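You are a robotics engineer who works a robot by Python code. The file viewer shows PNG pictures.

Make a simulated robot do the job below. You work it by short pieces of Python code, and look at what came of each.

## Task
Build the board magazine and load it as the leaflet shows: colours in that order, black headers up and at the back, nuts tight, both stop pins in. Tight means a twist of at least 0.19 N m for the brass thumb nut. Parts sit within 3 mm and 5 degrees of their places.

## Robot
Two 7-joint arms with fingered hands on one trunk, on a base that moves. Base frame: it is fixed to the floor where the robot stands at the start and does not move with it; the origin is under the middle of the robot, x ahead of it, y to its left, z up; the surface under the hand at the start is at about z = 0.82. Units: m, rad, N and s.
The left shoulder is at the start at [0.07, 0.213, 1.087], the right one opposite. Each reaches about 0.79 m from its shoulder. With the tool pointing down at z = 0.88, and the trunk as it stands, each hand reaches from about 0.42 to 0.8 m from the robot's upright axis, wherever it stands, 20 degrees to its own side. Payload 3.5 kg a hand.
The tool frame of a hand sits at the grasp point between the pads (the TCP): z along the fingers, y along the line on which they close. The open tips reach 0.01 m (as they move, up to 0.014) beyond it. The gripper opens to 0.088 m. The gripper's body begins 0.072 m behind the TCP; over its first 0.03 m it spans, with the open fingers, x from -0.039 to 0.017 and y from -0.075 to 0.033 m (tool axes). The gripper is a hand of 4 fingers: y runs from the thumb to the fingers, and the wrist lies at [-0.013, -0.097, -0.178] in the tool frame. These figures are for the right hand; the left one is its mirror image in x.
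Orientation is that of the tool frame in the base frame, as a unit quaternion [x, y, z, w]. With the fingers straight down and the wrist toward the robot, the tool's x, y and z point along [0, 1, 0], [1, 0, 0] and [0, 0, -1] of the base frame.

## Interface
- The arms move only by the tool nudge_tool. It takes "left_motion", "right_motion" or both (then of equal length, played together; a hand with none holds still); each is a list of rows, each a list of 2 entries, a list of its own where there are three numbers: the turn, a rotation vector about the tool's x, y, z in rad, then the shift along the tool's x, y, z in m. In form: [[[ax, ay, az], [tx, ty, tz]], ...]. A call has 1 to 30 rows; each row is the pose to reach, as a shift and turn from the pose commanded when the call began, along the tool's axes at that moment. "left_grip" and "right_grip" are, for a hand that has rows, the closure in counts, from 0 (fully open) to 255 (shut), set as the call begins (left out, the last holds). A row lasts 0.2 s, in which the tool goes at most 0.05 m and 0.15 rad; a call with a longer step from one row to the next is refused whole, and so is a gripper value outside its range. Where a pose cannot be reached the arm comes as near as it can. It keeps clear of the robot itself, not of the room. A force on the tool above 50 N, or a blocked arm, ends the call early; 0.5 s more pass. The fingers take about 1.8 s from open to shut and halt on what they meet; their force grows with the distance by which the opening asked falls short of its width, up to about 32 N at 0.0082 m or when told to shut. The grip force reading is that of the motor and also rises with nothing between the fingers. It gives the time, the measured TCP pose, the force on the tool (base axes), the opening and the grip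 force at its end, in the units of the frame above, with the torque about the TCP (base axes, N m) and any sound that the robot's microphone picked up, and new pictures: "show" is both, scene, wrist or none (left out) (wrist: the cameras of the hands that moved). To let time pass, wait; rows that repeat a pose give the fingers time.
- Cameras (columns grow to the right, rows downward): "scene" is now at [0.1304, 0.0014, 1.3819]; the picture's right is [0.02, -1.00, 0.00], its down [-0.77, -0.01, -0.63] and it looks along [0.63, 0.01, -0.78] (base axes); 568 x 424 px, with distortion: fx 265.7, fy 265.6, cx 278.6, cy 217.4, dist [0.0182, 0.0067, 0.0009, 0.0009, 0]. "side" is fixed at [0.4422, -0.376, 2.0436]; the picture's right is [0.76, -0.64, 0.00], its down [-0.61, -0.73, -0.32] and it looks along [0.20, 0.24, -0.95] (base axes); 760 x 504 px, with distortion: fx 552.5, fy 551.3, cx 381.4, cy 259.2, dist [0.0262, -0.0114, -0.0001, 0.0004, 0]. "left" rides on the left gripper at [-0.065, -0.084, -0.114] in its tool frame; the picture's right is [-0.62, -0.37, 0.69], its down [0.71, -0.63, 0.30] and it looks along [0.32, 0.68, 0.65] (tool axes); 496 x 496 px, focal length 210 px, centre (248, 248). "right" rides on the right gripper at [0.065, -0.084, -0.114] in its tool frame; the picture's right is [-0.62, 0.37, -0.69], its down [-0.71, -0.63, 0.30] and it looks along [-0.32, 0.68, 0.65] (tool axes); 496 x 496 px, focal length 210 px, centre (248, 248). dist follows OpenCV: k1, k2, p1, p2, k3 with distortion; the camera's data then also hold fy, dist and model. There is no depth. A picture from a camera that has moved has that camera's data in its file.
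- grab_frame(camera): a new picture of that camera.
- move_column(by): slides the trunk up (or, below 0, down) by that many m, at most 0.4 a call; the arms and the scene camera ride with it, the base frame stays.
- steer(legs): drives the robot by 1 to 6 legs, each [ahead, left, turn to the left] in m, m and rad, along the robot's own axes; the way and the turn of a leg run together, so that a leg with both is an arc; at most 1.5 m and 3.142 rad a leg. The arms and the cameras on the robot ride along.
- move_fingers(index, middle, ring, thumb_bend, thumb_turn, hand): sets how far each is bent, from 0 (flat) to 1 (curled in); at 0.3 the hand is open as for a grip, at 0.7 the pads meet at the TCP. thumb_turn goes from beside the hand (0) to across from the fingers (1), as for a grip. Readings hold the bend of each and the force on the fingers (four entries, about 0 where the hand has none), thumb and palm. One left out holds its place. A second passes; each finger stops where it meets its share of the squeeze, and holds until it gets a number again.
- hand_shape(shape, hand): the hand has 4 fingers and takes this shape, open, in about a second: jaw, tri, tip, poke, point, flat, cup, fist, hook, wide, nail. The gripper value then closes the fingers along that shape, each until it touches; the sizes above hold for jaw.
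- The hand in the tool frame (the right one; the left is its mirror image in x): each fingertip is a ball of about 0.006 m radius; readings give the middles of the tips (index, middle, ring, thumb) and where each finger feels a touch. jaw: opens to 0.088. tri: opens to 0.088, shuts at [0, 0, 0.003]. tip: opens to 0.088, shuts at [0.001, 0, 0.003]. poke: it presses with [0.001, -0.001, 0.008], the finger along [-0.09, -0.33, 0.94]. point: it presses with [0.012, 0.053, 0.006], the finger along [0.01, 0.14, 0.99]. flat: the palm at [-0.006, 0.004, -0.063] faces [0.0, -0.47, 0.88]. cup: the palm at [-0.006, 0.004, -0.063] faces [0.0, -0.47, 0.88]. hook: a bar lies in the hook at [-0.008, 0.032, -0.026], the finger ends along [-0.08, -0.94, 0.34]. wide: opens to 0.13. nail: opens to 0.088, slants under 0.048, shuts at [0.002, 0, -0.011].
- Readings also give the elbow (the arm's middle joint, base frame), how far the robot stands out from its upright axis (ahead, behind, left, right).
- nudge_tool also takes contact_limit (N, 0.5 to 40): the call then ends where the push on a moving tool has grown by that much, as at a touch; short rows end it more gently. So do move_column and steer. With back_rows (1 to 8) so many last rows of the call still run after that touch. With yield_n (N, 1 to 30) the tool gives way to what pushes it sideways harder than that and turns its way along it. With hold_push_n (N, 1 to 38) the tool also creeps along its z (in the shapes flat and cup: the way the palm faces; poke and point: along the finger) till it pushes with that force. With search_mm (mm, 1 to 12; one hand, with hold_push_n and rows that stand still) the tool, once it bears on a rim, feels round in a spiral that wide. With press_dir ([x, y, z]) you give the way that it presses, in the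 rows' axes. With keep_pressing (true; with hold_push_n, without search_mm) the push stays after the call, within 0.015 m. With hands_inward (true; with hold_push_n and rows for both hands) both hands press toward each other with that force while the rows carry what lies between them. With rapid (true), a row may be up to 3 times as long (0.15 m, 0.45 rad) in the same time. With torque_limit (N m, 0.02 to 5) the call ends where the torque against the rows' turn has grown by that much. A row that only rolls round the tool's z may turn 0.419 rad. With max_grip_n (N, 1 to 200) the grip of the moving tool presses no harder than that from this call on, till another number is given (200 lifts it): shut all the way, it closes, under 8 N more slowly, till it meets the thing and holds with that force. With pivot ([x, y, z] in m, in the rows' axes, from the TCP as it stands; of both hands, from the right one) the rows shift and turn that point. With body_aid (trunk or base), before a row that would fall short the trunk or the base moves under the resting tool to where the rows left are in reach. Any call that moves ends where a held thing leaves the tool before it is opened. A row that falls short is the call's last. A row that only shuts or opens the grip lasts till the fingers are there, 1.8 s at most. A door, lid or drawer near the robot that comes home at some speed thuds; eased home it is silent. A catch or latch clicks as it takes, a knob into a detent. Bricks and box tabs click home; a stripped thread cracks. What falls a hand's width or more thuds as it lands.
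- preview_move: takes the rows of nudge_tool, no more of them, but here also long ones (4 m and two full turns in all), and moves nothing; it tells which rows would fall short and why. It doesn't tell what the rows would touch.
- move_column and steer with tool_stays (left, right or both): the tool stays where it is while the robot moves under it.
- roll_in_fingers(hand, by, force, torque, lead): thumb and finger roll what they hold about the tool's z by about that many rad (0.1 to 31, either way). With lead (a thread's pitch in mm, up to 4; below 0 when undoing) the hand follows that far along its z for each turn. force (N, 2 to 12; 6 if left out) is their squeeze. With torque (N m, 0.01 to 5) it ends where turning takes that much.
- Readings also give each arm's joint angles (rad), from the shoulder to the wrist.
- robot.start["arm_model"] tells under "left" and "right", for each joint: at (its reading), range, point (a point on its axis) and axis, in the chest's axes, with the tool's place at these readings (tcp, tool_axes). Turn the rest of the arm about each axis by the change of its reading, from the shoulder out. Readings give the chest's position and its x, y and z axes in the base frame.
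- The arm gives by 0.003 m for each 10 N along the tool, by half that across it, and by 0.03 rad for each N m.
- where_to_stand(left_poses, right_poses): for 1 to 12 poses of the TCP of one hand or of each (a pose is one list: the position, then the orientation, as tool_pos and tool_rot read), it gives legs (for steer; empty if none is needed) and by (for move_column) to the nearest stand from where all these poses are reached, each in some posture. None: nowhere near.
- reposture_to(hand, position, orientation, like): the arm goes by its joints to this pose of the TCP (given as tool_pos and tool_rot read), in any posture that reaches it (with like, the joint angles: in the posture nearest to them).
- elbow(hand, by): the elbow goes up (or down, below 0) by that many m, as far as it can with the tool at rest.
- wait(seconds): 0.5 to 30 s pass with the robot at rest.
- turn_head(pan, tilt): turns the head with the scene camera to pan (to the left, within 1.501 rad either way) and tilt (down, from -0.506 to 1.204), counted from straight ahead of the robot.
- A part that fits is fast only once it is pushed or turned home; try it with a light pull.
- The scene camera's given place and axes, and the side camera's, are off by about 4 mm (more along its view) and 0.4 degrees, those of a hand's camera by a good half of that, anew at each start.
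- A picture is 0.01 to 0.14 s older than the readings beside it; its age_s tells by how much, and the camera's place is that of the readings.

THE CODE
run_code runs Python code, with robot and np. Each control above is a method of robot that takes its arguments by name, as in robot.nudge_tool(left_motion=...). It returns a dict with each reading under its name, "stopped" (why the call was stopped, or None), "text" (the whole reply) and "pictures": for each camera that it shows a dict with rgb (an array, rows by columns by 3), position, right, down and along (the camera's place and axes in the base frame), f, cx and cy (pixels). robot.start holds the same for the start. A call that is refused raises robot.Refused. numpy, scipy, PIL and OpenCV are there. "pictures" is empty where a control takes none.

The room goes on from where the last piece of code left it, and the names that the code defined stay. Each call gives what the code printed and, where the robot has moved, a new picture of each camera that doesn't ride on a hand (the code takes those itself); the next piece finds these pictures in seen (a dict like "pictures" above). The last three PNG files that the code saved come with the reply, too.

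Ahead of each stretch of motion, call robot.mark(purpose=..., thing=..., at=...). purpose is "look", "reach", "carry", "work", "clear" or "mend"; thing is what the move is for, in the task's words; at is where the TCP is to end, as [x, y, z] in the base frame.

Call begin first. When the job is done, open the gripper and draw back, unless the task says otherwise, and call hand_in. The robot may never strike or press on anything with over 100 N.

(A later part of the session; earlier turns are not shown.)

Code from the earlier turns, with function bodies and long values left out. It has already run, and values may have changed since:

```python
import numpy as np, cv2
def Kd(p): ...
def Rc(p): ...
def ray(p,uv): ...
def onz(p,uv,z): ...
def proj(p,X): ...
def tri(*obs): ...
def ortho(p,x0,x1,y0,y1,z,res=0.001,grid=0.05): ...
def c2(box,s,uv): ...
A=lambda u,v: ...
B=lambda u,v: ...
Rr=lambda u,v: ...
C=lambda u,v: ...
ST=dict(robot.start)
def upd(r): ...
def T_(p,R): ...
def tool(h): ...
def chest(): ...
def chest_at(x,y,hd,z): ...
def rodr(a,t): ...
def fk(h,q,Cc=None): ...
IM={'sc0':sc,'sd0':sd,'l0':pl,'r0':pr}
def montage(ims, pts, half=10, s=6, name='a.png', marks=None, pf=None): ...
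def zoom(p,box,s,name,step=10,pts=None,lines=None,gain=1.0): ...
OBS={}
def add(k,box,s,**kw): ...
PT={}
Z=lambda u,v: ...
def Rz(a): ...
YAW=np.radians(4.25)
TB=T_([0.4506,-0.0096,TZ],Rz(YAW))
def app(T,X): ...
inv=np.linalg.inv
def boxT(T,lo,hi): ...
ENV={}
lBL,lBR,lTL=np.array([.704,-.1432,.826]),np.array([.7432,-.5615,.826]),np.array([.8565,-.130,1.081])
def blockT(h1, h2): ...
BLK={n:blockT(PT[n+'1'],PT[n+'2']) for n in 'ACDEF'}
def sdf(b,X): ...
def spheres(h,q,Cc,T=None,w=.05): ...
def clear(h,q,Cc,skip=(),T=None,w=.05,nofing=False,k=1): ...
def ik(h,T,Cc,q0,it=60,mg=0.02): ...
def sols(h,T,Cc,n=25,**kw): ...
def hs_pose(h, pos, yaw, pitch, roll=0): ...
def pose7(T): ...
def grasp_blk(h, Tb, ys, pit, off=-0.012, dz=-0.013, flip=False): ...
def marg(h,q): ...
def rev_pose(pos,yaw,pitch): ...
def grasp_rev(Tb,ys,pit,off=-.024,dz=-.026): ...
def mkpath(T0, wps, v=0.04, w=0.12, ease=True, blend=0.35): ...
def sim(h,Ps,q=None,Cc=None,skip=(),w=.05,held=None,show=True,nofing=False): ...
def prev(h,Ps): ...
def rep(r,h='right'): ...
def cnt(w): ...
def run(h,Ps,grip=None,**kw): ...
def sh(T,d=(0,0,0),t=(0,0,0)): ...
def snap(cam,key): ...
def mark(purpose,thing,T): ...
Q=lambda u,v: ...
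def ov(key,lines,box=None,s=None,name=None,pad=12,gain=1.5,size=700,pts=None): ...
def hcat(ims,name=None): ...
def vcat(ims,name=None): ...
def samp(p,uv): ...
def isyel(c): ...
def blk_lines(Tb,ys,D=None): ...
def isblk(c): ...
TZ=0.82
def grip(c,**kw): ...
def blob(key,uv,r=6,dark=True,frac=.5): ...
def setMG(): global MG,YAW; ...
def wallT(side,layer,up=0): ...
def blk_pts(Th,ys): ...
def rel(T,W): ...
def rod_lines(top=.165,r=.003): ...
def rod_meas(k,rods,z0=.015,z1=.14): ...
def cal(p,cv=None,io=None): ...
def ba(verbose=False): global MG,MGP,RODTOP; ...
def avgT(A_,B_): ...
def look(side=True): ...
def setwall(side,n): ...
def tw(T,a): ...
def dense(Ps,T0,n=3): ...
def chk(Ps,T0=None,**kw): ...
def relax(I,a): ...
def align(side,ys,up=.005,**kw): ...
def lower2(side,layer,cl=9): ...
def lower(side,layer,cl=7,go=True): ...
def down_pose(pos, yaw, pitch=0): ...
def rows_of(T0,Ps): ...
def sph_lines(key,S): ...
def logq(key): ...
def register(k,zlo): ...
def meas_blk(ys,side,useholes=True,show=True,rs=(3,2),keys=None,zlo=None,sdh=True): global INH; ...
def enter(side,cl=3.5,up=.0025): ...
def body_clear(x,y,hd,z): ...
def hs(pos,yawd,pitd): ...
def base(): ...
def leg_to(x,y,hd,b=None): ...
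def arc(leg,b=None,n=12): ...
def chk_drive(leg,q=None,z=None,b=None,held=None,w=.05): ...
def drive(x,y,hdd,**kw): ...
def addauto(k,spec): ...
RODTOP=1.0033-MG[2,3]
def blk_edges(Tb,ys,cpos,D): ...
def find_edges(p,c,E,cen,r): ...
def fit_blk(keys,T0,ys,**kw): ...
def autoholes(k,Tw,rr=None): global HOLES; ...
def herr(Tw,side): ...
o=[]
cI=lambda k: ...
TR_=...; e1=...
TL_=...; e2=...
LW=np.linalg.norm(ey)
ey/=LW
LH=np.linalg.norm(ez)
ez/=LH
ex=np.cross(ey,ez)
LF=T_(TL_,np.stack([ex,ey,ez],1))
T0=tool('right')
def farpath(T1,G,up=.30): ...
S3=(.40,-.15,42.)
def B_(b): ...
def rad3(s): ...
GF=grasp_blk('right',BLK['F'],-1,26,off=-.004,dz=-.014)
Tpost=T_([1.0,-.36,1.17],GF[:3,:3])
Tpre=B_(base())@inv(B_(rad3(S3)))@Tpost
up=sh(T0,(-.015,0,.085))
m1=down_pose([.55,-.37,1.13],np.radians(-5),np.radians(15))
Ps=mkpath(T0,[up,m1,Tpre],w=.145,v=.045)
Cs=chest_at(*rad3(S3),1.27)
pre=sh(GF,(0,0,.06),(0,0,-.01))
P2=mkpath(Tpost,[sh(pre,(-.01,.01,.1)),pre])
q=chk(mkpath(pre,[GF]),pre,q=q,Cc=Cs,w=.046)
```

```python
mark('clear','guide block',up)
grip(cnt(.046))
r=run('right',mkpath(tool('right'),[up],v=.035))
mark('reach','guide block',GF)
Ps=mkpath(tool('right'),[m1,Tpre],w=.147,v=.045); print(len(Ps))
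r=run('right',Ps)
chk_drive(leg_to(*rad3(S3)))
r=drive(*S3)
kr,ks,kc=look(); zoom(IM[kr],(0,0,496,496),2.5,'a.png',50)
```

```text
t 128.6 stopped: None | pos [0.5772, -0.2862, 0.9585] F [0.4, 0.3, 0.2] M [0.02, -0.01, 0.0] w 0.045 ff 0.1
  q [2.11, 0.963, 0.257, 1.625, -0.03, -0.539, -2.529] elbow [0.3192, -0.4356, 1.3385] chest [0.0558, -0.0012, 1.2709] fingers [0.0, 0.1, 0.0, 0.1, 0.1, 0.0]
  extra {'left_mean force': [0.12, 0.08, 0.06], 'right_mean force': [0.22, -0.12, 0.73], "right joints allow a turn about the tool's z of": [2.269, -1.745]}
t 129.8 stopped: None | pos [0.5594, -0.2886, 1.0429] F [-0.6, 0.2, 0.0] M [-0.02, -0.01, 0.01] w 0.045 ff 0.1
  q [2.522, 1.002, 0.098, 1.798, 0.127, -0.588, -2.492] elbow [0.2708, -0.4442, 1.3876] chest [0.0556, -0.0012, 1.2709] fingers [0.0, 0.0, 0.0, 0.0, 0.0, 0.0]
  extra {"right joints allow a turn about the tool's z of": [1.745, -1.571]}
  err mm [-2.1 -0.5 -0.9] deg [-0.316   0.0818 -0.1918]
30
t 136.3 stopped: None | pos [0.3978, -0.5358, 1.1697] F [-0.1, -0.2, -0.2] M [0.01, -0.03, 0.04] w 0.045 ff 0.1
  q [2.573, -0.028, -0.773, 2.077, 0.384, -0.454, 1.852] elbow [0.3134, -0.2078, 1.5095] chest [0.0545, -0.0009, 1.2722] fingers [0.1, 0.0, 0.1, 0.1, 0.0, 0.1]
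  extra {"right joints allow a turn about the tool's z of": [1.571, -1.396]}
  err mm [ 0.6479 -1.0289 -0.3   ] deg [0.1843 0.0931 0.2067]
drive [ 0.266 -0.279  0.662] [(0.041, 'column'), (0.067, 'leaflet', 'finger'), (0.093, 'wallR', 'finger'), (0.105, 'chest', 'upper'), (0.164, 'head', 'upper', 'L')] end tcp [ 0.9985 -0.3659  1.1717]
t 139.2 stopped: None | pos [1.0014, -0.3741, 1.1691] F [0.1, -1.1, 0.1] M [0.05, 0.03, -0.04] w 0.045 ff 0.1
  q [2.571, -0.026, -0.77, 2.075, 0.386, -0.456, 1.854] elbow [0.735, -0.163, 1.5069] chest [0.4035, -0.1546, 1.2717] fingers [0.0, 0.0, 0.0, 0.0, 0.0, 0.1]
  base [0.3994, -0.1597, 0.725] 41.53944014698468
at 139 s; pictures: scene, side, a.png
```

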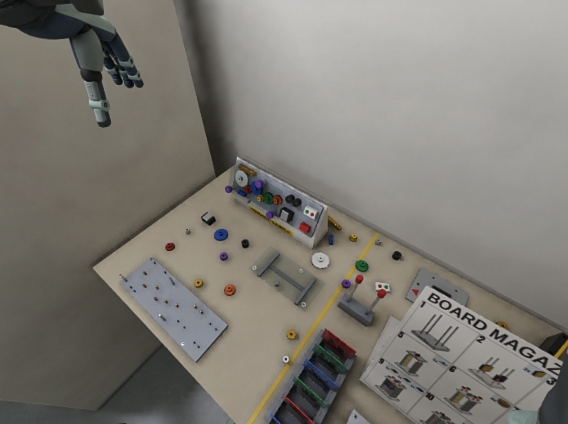

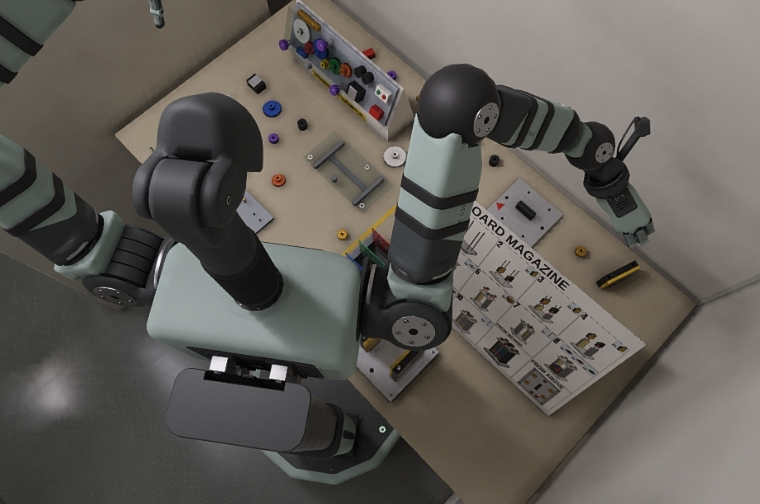

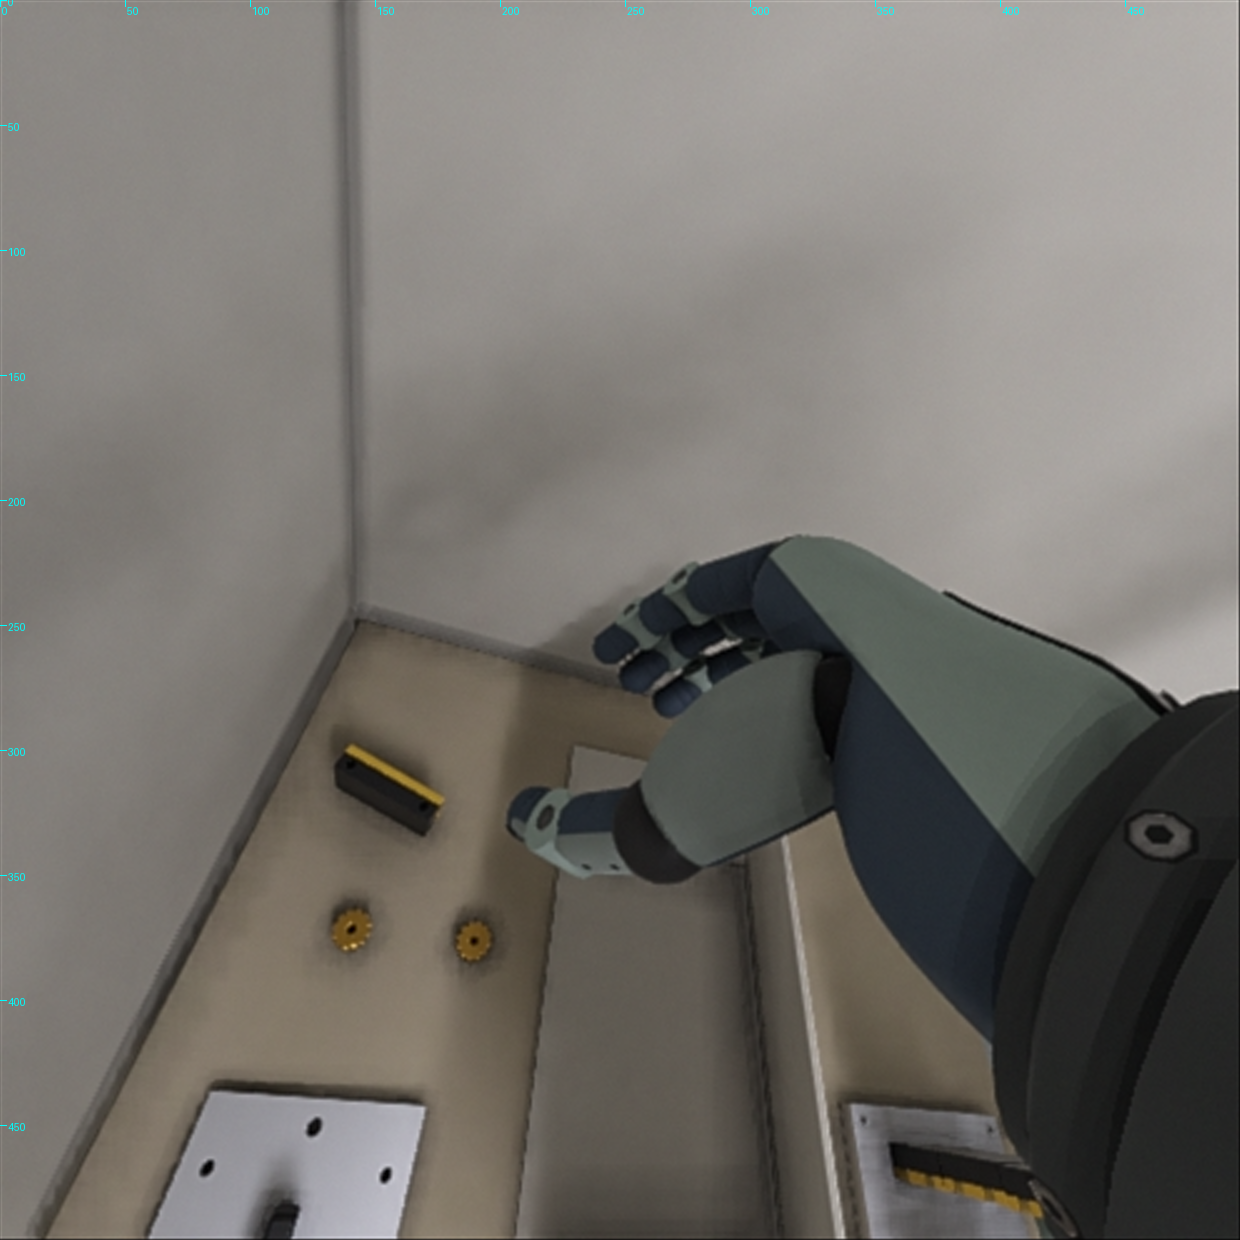

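```python
KF=kr; c=cal(IM[kr])
OBS[(kr,'N3')]=tuple(blob(kr,(140.5,371.7),2.6)); OBS[('sd0','N3')]=tuple(blob('sd0',Z(1083,497),2.2))
print(tri((c,OBS[(kr,'N3')]),(cal(IM['sd0']),OBS[('sd0','N3')])))
PT['N4']=onz(c,blob(kr,(189.5,376.3),2.4),.8345); print('N4',PT['N4'])
BLK['F']=fit_blk([kr,'sd0'],BLK['F'],-1,dof=(0,1,5),rs=(4,2,1.5)); print(BLK['F'][:3,3])
ov(kr,blk_lines(BLK['F'],-1),pad=12,name='a.png')
GF=grasp_blk('right',BLK['F'],-1,26,off=-.004,dz=-.014); pre=sh(GF,(0,0,.05),(0,0,-.01))
Ps=mkpath(tool('right'),[sh(pre,(-.01,.01,.1)),pre]); q=chk(Ps,w=.046); prev('right',Ps); q=chk(mkpath(pre,[GF]),pre,q=q,w=.046)
```

```text
(array([ 1.0653, -0.353 ,  0.8319]), [0.7, 0.7])
N4 [ 0.9799 -0.3636  0.8345]
n {'r38': 73, 'sd0': 49} rms 0.35 shift mm [ 2.73 -1.23  0.  ] rot deg [ 0.    0.   -0.07] sd [0.37 0.11 4.47] {}
[ 1.0806 -0.4438  0.868 ]
r38 box (121, 286, 189, 346) s 10
27 rows; ik err 0.0001; margin 0.39; q [ 1.8   0.48 -0.54  1.52  0.35 -0.16  2.06] elbow [ 0.884 -0.213  1.304] 
   [(0.032, 'blkF', 'finger', 26), (0.04, 'wallB', 'cam', 26), (0.074, 'table', 'finger', 26), (0.076, 'leaflet', 'fore', 26), (0.107, 'chest', 'upper', 0), (0.131, 'leafstand', 'finger', 26)]
every row is in reach
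9 rows; ik err 0.0001; margin 0.88; q [ 1.58  0.51 -0.43  1.32  0.35 -0.19  2.12] elbow [ 0.886 -0.218  1.247] 
   [(0.011, 'blkF', 'finger', 6), (0.015, 'table', 'finger', 8), (0.036, 'wallB', 'cam', 8), (0.052, 'leaflet', 'fore', 8), (0.105, 'leafstand', 'finger', 8)]
at 139 s; pictures: scene, side, a.png
```

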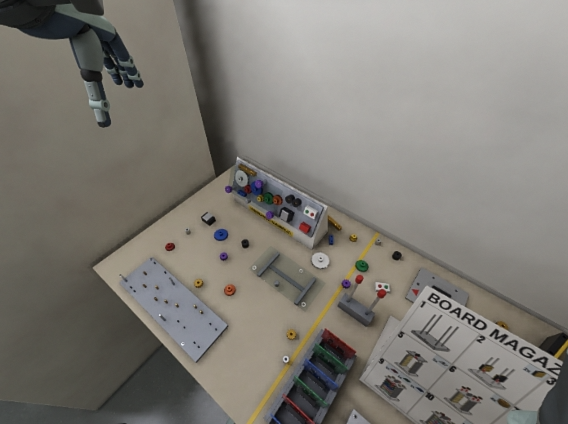

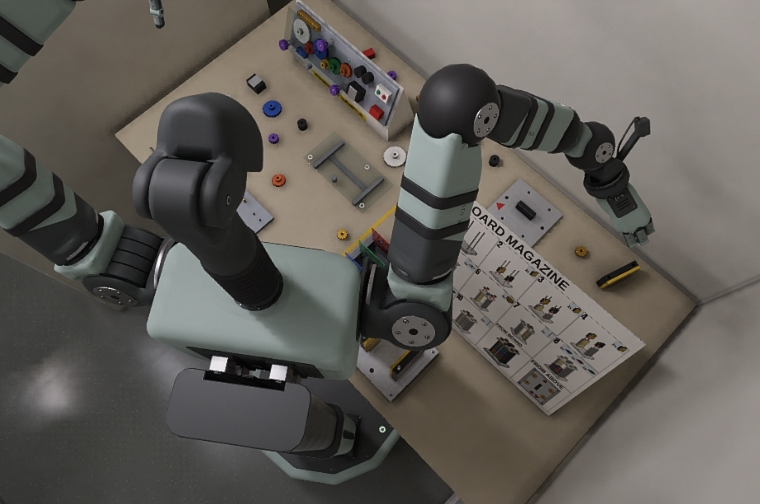

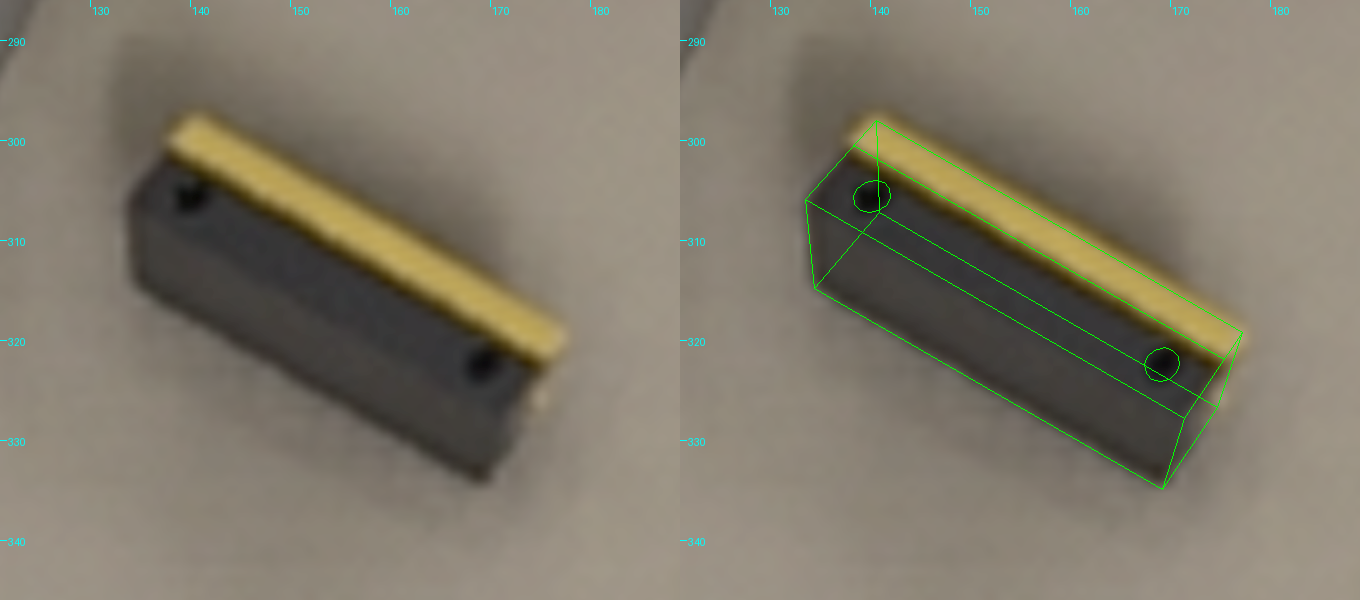

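```python
r=run('right',Ps)
qn=np.array(ST['right_joint angles']); cl_=clear('right',qn,chest(),(),tool('right'),.046,k=4); print(cl_)
q=chk(mkpath(tool('right'),[GF]),w=.046); c2_=clear('right',q,chest(),('blkF',),GF,.046,nofing=True); print(c2_)
if c2_[0]>.02 and not r['stopped']:
    r=run('right',mkpath(tool('right'),[GF],v=.02))
    kr,ks,kc=look()
    Tf=fit_blk([kr,'sd0'],BLK['F'],-1,dof=(0,1,2,5),rs=(4,2,1.5)); print(app(inv(Tf),tool('right')[:3,3]))
    ov(kr,blk_lines(Tf,-1),pad=20,name='a.png'); zoom(IM[kr],(0,0,496,496),2,'b.png',50)
```

```text
t 141.5 stopped: None | pos [1.0701, -0.4452, 0.9109] F [0.1, -0.3, -0.2] M [0.01, -0.01, 0.0] w 0.045 ff 0.0
  q [1.791, 0.482, -0.529, 1.52, 0.353, -0.152, 2.063] elbow [0.8855, -0.2149, 1.306] chest [0.4027, -0.1556, 1.2744] fingers [0.0, 0.0, 0.0, 0.1, 0.1, 0.1]
  extra {"right joints allow a turn about the tool's z of": [3.491, -6.283]}
  err mm [-1.5935 -0.4748 -2.0879] deg [-0.055   0.0348 -0.0035]
[(0.031, 'blkF', 'finger'), (0.042, 'wallB', 'cam'), (0.072, 'table', 'finger'), (0.074, 'leaflet', 'fore')]
9 rows; ik err 0.0001; margin 0.89; q [ 1.57  0.51 -0.42  1.31  0.35 -0.19  2.12] elbow [ 0.885 -0.22   1.247] 
   [(0.011, 'blkF', 'finger', 5), (0.015, 'table', 'finger', 8), (0.036, 'wallB', 'cam', 8), (0.052, 'leaflet', 'fore', 8), (0.105, 'leafstand', 'finger', 8)]
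(0.036, 'wallB', 'cam')
t 142.9 stopped: None | pos [1.077, -0.4461, 0.855] F [-0.2, -0.5, 0.1] M [0.0, 0.01, 0.02] w 0.045 ff 0.1
  q [1.58, 0.518, -0.422, 1.319, 0.36, -0.188, 2.105] elbow [0.8844, -0.2194, 1.249] chest [0.4026, -0.1556, 1.2744] fingers [0.0, 0.0, 0.0, 0.0, 0.1, 0.0]
  extra {"right joints allow a turn about the tool's z of": [2.269, -5.585]}
  err mm [ 1.0538 -0.3111  1.    ] deg [-0.055   0.0348 -0.0035]
n {'r39': 82, 'sd0': 50} rms 0.24 shift mm [-0.44  0.27  1.31] rot deg [0.   0.   0.21] sd [0.14 0.16 0.24 2.91] {}
[-0.0025 -0.0033 -0.0143]
r39 box (150, 219, 314, 362) s 4
at 143 s; pictures: scene, side, a.png, b.png
```

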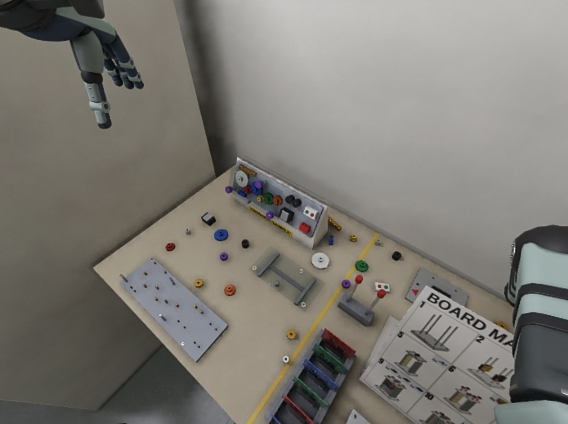

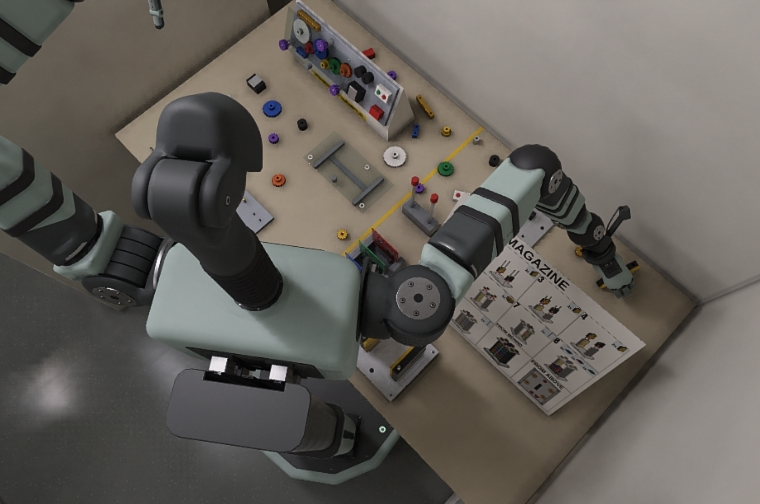

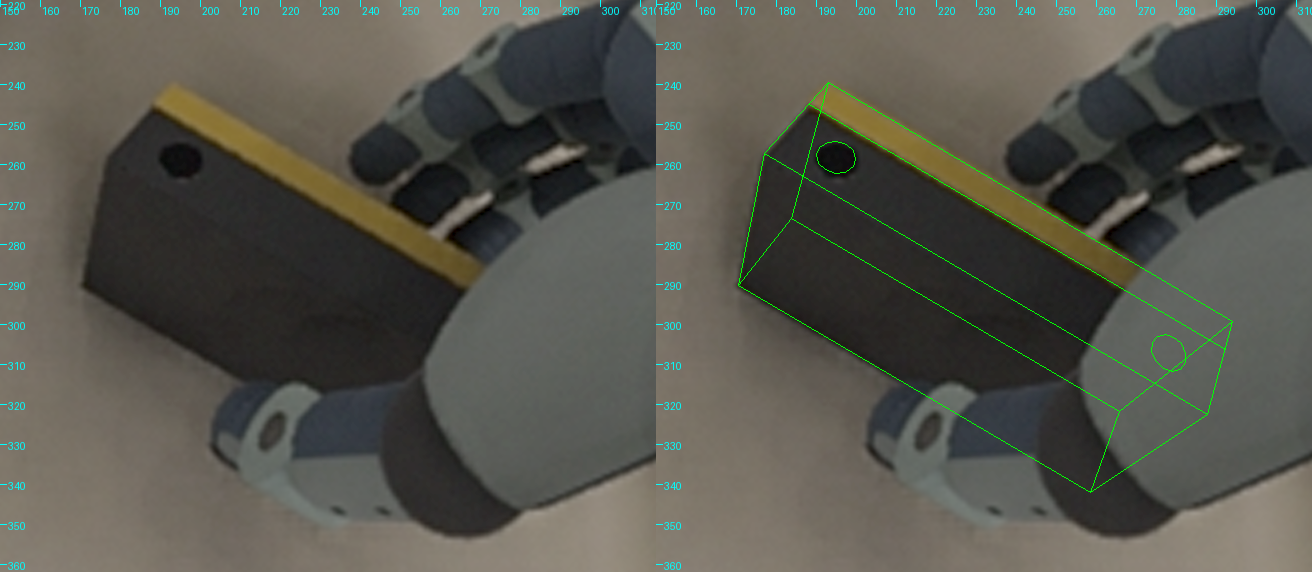

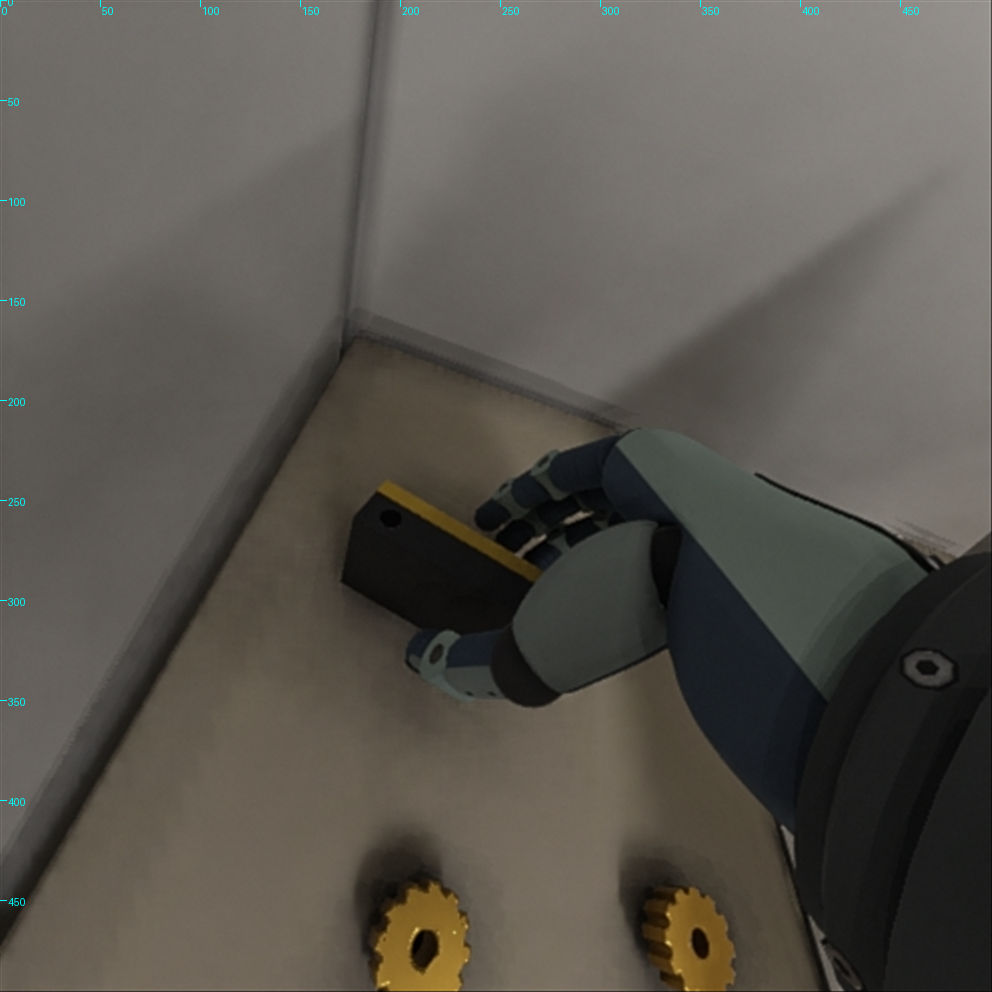

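```python
KF2=kr
OBS[(KF,'N4')]=tuple(blob(KF,(189.5,376.3),2.4)); OBS[(kr,'N3')]=tuple(blob(kr,(212.5,474),10)); OBS[(kr,'N4')]=tuple(blob(kr,(350,471.5),9))
for n in('N3','N4'): print(n,tri(*[(cal(IM[k]),uv) for (k,m),uv in OBS.items() if m==n]))
r=grip(255); del ENV['blkF']
INH=relax(inv(tool('right'))@Tf,7)
kr,ks,kc=look(); Tw=fit_blk([kr],tool('right')@INH,-1,dof=range(6),rs=(6,4,2),prior=[.002]*3+[.06]*3); INH=inv(tool('right'))@Tw; rel(Tw,Tf)
T0=tool('right'); Tup=T_([1.02,-.33,1.175],Rz(np.radians(18))@T0[:3,:3])
Ps=mkpath(T0,[sh(T0,(-.01,.005,.12)),Tup]); q=chk(Ps,w=.016,held=blk_pts(INH,-1)); prev('right',Ps)
SM=(.04,0.,4.25)
chk_drive(leg_to(*rad3(SM)),q=q,held=blk_pts(INH,-1),w=.016)
mark('carry','guide block',wallT('L',3)@inv(INH))
r=run('right',Ps)
chk_drive(leg_to(*rad3(SM)),held=blk_pts(INH,-1),w=.016)
r=drive(*SM)
kr,ks,kc=look(); Tw=fit_blk([kr],tool('right')@INH,-1,dof=range(6),rs=(6,4,2),prior=[.002]*3+[.06]*3); INH=inv(tool('right'))@Tw
ov(kr,blk_lines(Tw,-1),pad=20,name='a.png')
H=wallT('L',1,RODTOP+.006)@inv(INH); T0=tool('right')
Ps=mkpath(T0,[sh(H,(0,-.02,.035))])[:-1]+[sh(H,(0,-y,z)) for y,z in((.016,.033),(.003,.018),(0,.006),(0,0),(0,0))]; q=chk(Ps,w=.016,held=blk_pts(INH,-1)); prev('right',Ps)
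```

```text
N3 (array([ 1.0645, -0.3529,  0.8342]), [1.0, 0.7, 0.4])
N4 (array([ 0.9802, -0.3632,  0.8372]), [0.0, 0.0])
t 145.0 stopped: None | pos [1.0766, -0.4462, 0.8561] F [-0.2, 0.1, 1.4] M [-0.06, -0.08, 0.04] w 0.0109 ff 31.8
  q [1.581, 0.518, -0.422, 1.321, 0.36, -0.185, 2.107] elbow [0.8844, -0.2194, 1.249] chest [0.4023, -0.1554, 1.2744] fingers [19.9, 7.3, 3.3, 0.1, 29.2, 0.0]
  extra {'left_mean force': [0.09, -0.09, -0.04], 'right_mean force': [-0.04, -0.02, 0.35], 'right_touch': [[0.0044, 0.0072, 0.0034], [-0.0074, 0.0069, 0.0027], [-0.0232, 0.0056, 0.0002], [0.0003, -0.0113, 0.0023]], "right joints allow a turn about the tool's z of": [2.269, -5.585]}
n {'r40': 100} rms 0.22 shift mm [-0.18  3.41 -0.33] rot deg [ 1.4  -0.02  1.61] sd [0.27 0.4  0.39 5.78 7.56 5.6 ] {}
pos mm [0.52 2.38 0.02] rot deg [ 4.47 -0.17 -4.68]
33 rows; ik err 0.0001; margin 0.33; q [ 2.62 -0.07 -0.71  2.13  0.33 -0.28  1.68] elbow [ 0.718 -0.159  1.52 ] 
   [(0.006, 'table*', 'held', 0), (0.023, 'table', 'finger', 0), (0.036, 'wallB', 'cam', 0), (0.041, 'wallB*', 'held', 0), (0.055, 'leaflet', 'fore', 0), (0.1, 'chest', 'upper', 32)]
every row is in reach
drive [-0.274  0.292 -0.651] [(0.043, 'column'), (0.053, 'leaflet', 'held'), (0.073, 'leaflet', 'finger'), (0.092, 'wallB', 'held'), (0.1, 'chest', 'upper')] end tcp [ 0.4265 -0.5127  1.1762]
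t 148.4 stopped: None | pos [1.0205, -0.3315, 1.1749] F [0.0, -0.6, -1.0] M [-0.01, 0.0, 0.01] w 0.01 ff 32.3
  q [2.62, -0.077, -0.735, 2.131, 0.3, -0.271, 1.676] elbow [0.7158, -0.1598, 1.5198] chest [0.4016, -0.155, 1.273] fingers [19.6, 7.6, 4.3, 0.0, 29.8, 0.0]
  extra {'right_touch': [[0.0053, 0.0077, 0.004], [-0.0083, 0.0077, 0.0028], [-0.0231, 0.0052, 0.0], [0.0014, -0.0121, 0.0027]], "right joints allow a turn about the tool's z of": [1.92, -5.061]}
  err mm [ 0.5 -1.5 -0.1] deg [ 0.078  -0.009   0.0483]
drive [-0.274  0.292 -0.651] [(0.043, 'column'), (0.053, 'leaflet', 'held'), (0.073, 'leaflet', 'finger'), (0.094, 'wallB', 'held'), (0.099, 'chest', 'upper')] end tcp [ 0.4236 -0.5148  1.1765]
t 151.5 stopped: None | pos [0.4211, -0.5148, 1.1741] F [0.6, -0.1, -1.2] M [-0.01, 0.02, 0.03] w 0.01 ff 31.7
  q [2.62, -0.077, -0.735, 2.131, 0.3, -0.271, 1.676] elbow [0.2878, -0.1882, 1.5203] chest [0.041, 0.0054, 1.2729] fingers [19.7, 7.9, 5.6, 0.0, 31.2, 0.0]
  extra {'right_touch': [[0.0048, 0.0079, 0.0036], [-0.0078, 0.007, 0.0036], [-0.0234, 0.0059, -0.0003], [-0.0004, -0.0126, 0.0022]]}
  base [0.0393, 0.0036, 0.06] 3.437746770784939
n {'r41': 158} rms 0.21 shift mm [-0.25 -0.28  2.61] rot deg [-0.64  2.88  1.11] sd [0.25 0.29 0.3  3.83 5.6  3.9 ] {}
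r41 box (149, 220, 313, 370) s 4
42 rows; ik err 0.0001; margin 0.01; q [ 2.31 -0.4   0.12  1.98  0.66 -0.05  1.94] elbow [ 0.334 -0.073  1.434] 
   [(0.01, 'rodBL*', 'held', 38), (0.01, 'rodFL*', 'held', 38), (0.027, 'rodFL', 'finger', 38), (0.04, 'rodBL', 'finger', 38), (0.058, 'rodBR*', 'held', 24), (0.059, 'chest', 'upper', 19)]
every row is in reach
at 152 s; pictures: scene, side, a.png
```

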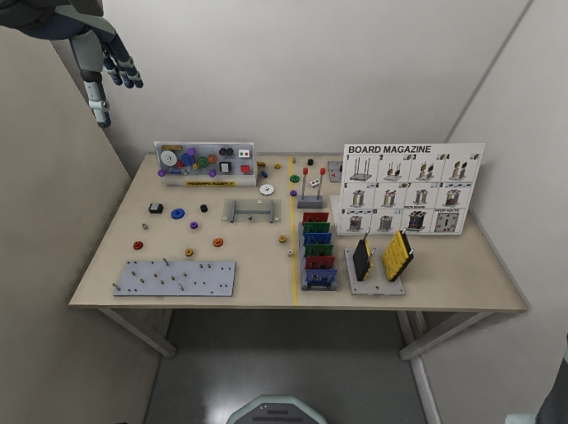

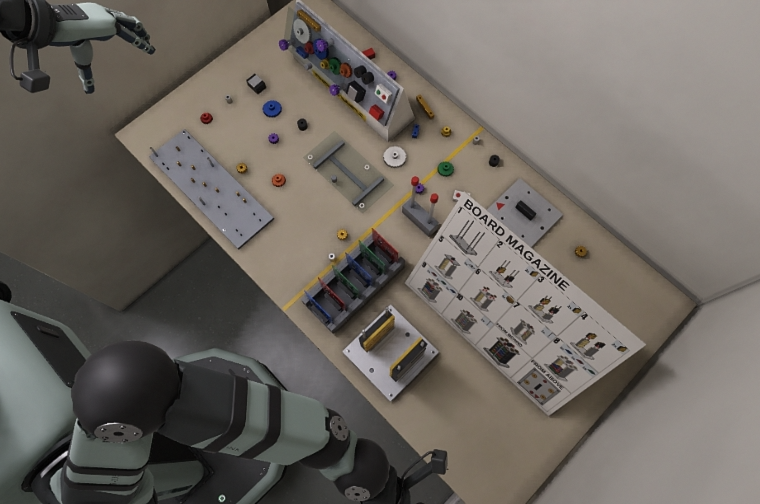

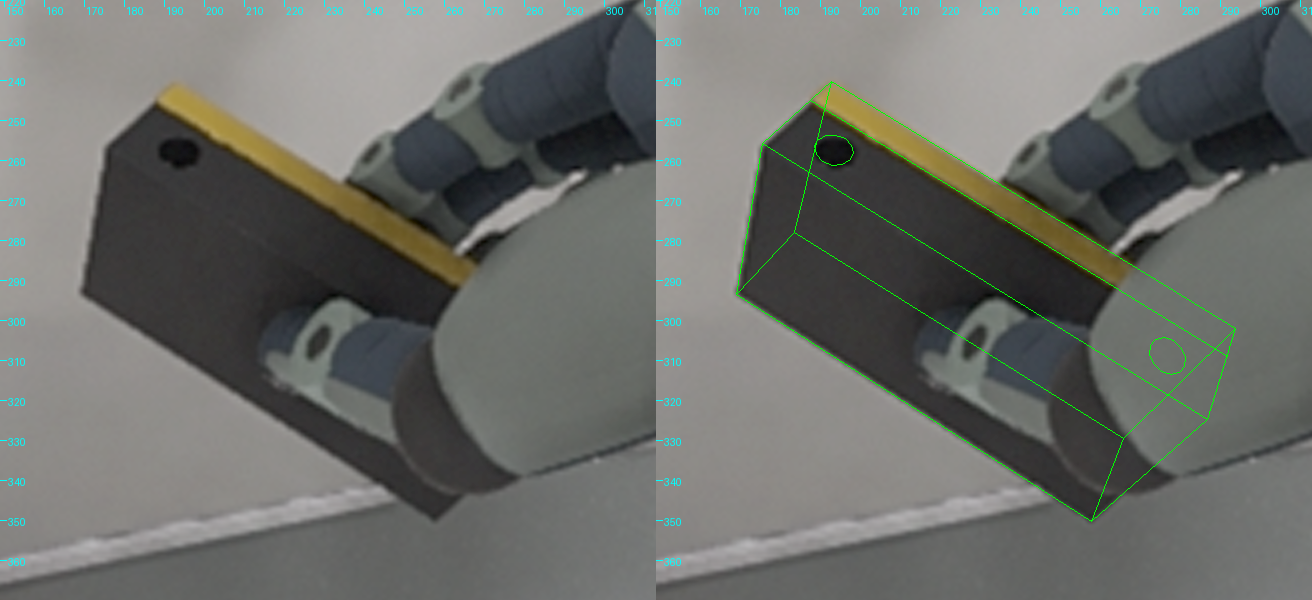

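```python
HSEL={'right':[1],'side':[1]}
r=run('right',Ps)
Tw=meas_blk(-1,'L',rs=(5,3,2),zlo=.098); print(INH[:3,1])
```

```text
t 155.3 stopped: None | pos [0.5751, -0.2028, 1.0424] F [-0.3, 1.1, -0.7] M [-0.02, 0.03, 0.01] w 0.0093 ff 32.5
  q [2.265, -0.199, 0.305, 1.97, 0.925, 0.023, 1.859] elbow [0.3531, -0.1231, 1.4359] chest [0.0425, 0.0051, 1.275] fingers [20.4, 7.3, 5.8, 0.1, 30.5, 0.0]
  extra {'right_touch': [[0.0052, 0.0077, 0.0033], [-0.0077, 0.006, 0.0026], [-0.023, 0.0051, 0.0002], [0.0006, -0.0131, 0.0016]], "right joints allow a turn about the tool's z of": [2.269, -1.222]}
  err mm [2.1852 0.3836 0.6088] deg [ 0.0796  0.0548 -0.1386]
reg Counter({'FL': 9, 'BL': 7}) before px 0.7 io [ 0.5   0.18 -0.01  0.29 -0.52  0.23]
n {'r42': 146, 'sd42': 32} rms 0.24 shift mm [ 0.59  0.43 -3.62] rot deg [-0.11  1.34 -0.31] sd [0.18 0.16 0.18 2.52 4.97 3.38] {}
holes used [1]
holes used [1]
n {'r42': 146, 'sd42': 32} rms 0.35 shift mm [-0.17 -0.11 -0.17] rot deg [ 0.04 -0.26  0.19] sd [0.11 0.13 0.16 2.27 3.82 2.82] {}
pos mm [  2.64   0.51 169.91] rot deg [ 0.02  1.13 -0.26]
hole bottoms vs rod tips mm [[1.7  0.77 3.48]
 [1.69 0.49 2.21]]
r42 box (134, 226, 308, 385) s 4
sd42 box (344, 282, 407, 349) s 7
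[ 0.0859 -0.9957 -0.0354]
at 155 s; pictures: scene, side, a.png
```

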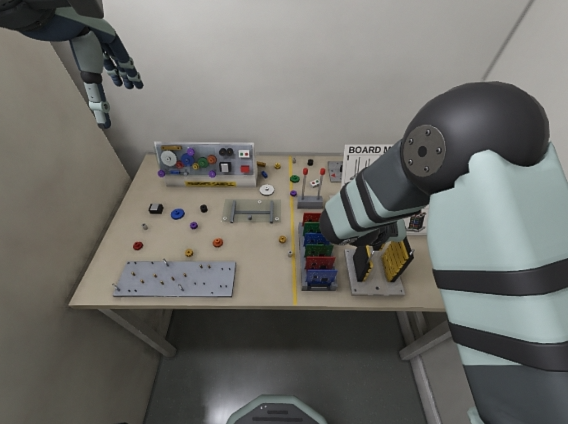

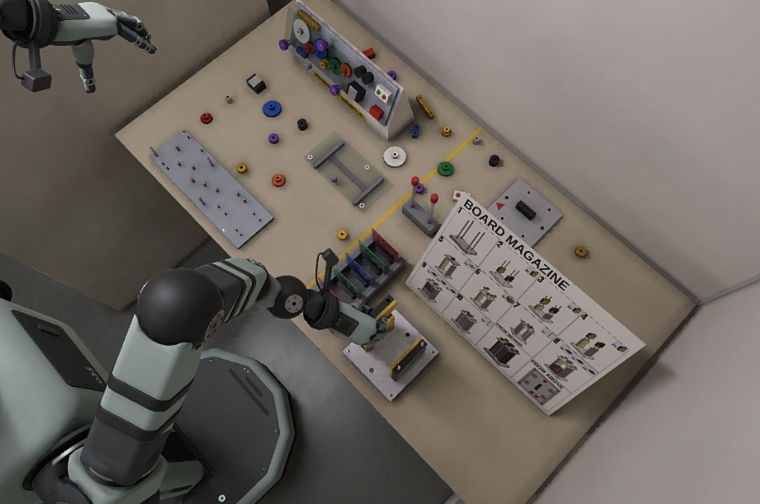

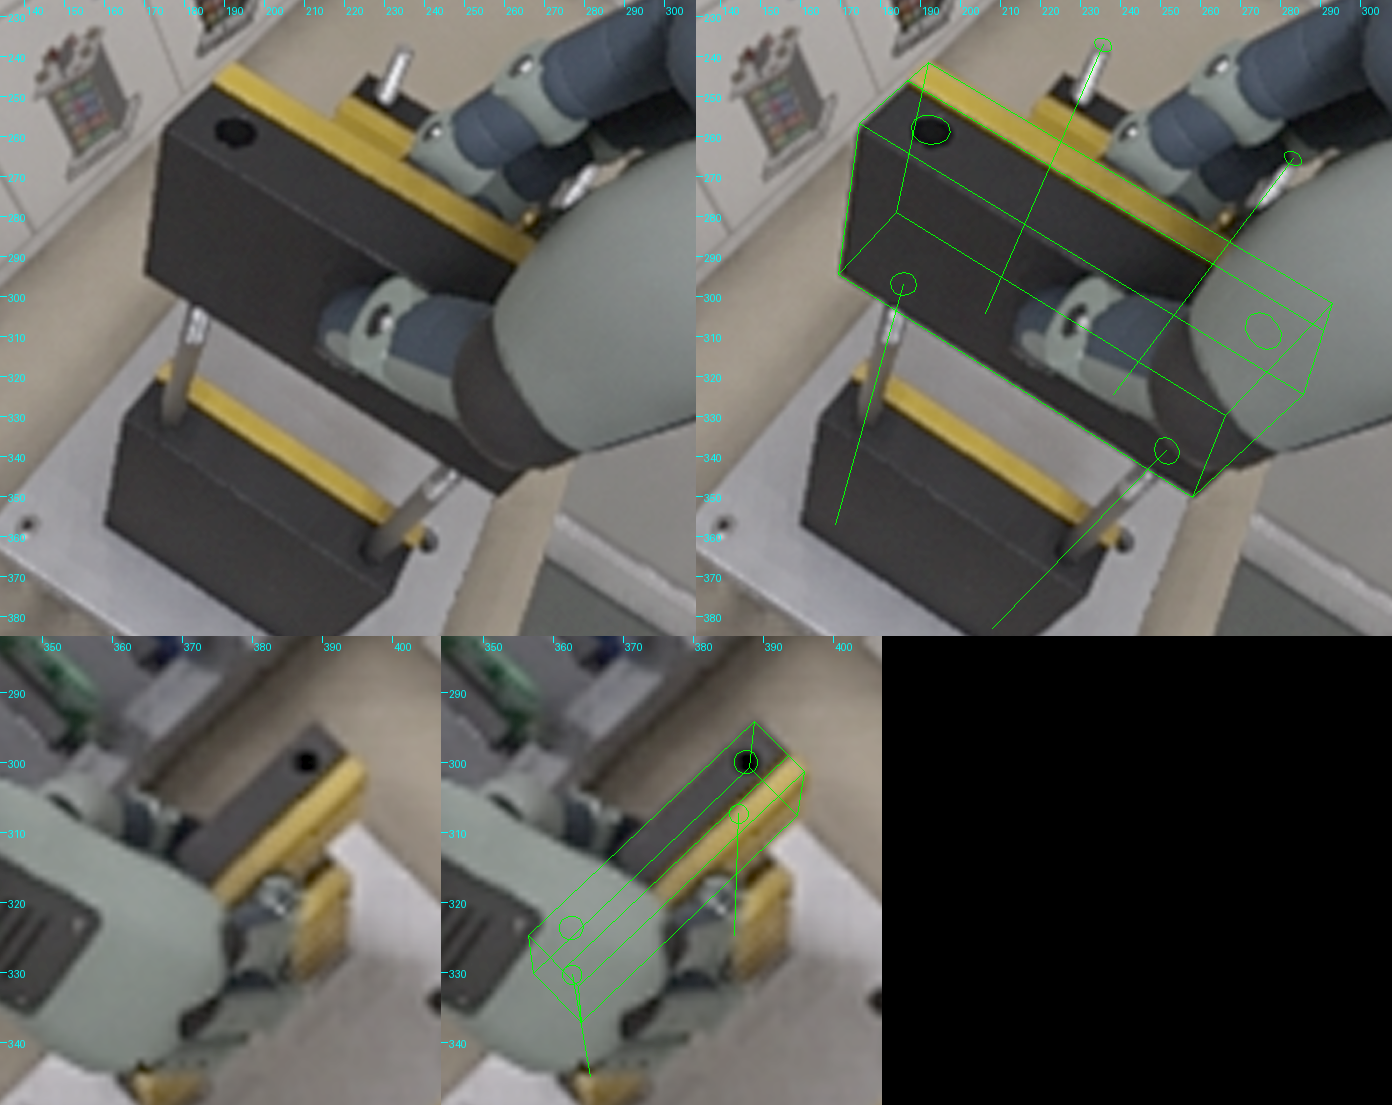

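```python
r=enter('L')
Tw=meas_blk(-1,'L',rs=(4,3,2),zlo=.098)
if not r['stopped'] and herr(Tw,'L')[:,2].max()<-.005:
    r=lower2('L',3); setwall('L',3)
    kr,ks,kc=look(); ov(kr,blk_lines(wallT('L',3),-1)+rod_lines(RODTOP),box=(120,190,320,400),name='b.png')
```

```text
t 157.1 stopped: None | pos [0.5722, -0.2031, 1.0293] F [-0.8, 1.5, -0.4] M [0.07, 0.05, 0.01] w 0.0092 ff 32.4
  q [2.222, -0.182, 0.319, 1.977, 0.962, 0.08, 1.887] elbow [0.3665, -0.1287, 1.4257] chest [0.042, 0.006, 1.2725] fingers [20.5, 7.0, 5.4, 0.1, 31.2, 0.0]
  extra {'right_touch': [[0.0055, 0.0067, 0.0036], [-0.0086, 0.0056, 0.0027], [-0.0234, 0.0057, -0.001], [0.0004, -0.013, 0.0021]], "right joints allow a turn about the tool's z of": [2.269, -1.222]}
  err mm [-0.5659  0.4012 -0.7204] deg [-0.009   0.2054  0.2466]
pos mm [ -0.52   0.45 -10.23] rot deg [0.01 0.21 0.25]
reg Counter({'FL': 11, 'BL': 8, 'FR': 7}) before px 0.69 io [ 0.73 -0.01  0.2   0.05 -0.99  0.18]
n {'r43': 148, 'sd43': 32} rms 0.25 shift mm [ 0.61 -0.84  0.85] rot deg [ 0.46  0.76 -0.46] sd [0.18 0.16 0.18 2.54 4.81 3.41] {}
holes used [1]
holes used [1]
n {'r43': 147, 'sd43': 31} rms 0.4 shift mm [-0.3  -0.08 -0.14] rot deg [ 0.02 -0.38  0.25] sd [0.13 0.13 0.15 2.31 3.95 2.93] {}
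pos mm [ -0.21  -0.47 157.55] rot deg [0.48 0.58 0.03]
hole bottoms vs rod tips mm [[-0.69  0.02 -9.19]
 [-0.69  0.06 -9.84]]
r43 box (134, 226, 307, 385) s 4
sd43 box (344, 285, 407, 351) s 7
t 160.3 stopped: None | pos [0.5734, -0.2029, 0.9684] F [3.0, 1.2, 4.4] M [-0.05, -0.02, 0.06] w 0.0094 ff 32.0
  q [2.005, -0.18, 0.305, 1.864, 1.018, 0.178, 1.936] elbow [0.3904, -0.1249, 1.3701] chest [0.0429, 0.0059, 1.2732] fingers [22.6, 7.5, 4.3, 0.1, 30.6, 0.0]
  extra {'right_touch': [[0.0052, 0.0081, 0.0041], [-0.0101, 0.006, 0.0035], [-0.0218, 0.0047, -0.0017], [0.0005, -0.0128, 0.0022]], "right joints allow a turn about the tool's z of": [2.443, -1.396]}
  err mm [1.2    0.2    3.6242] deg [-0.116  -0.367   0.0958]
pos mm [ 0.92 -0.32  0.65] rot deg [0.34 0.22 0.13]
r44 box (120, 190, 320, 400) s 3
at 160 s; pictures: scene, side, a.png, b.png
```

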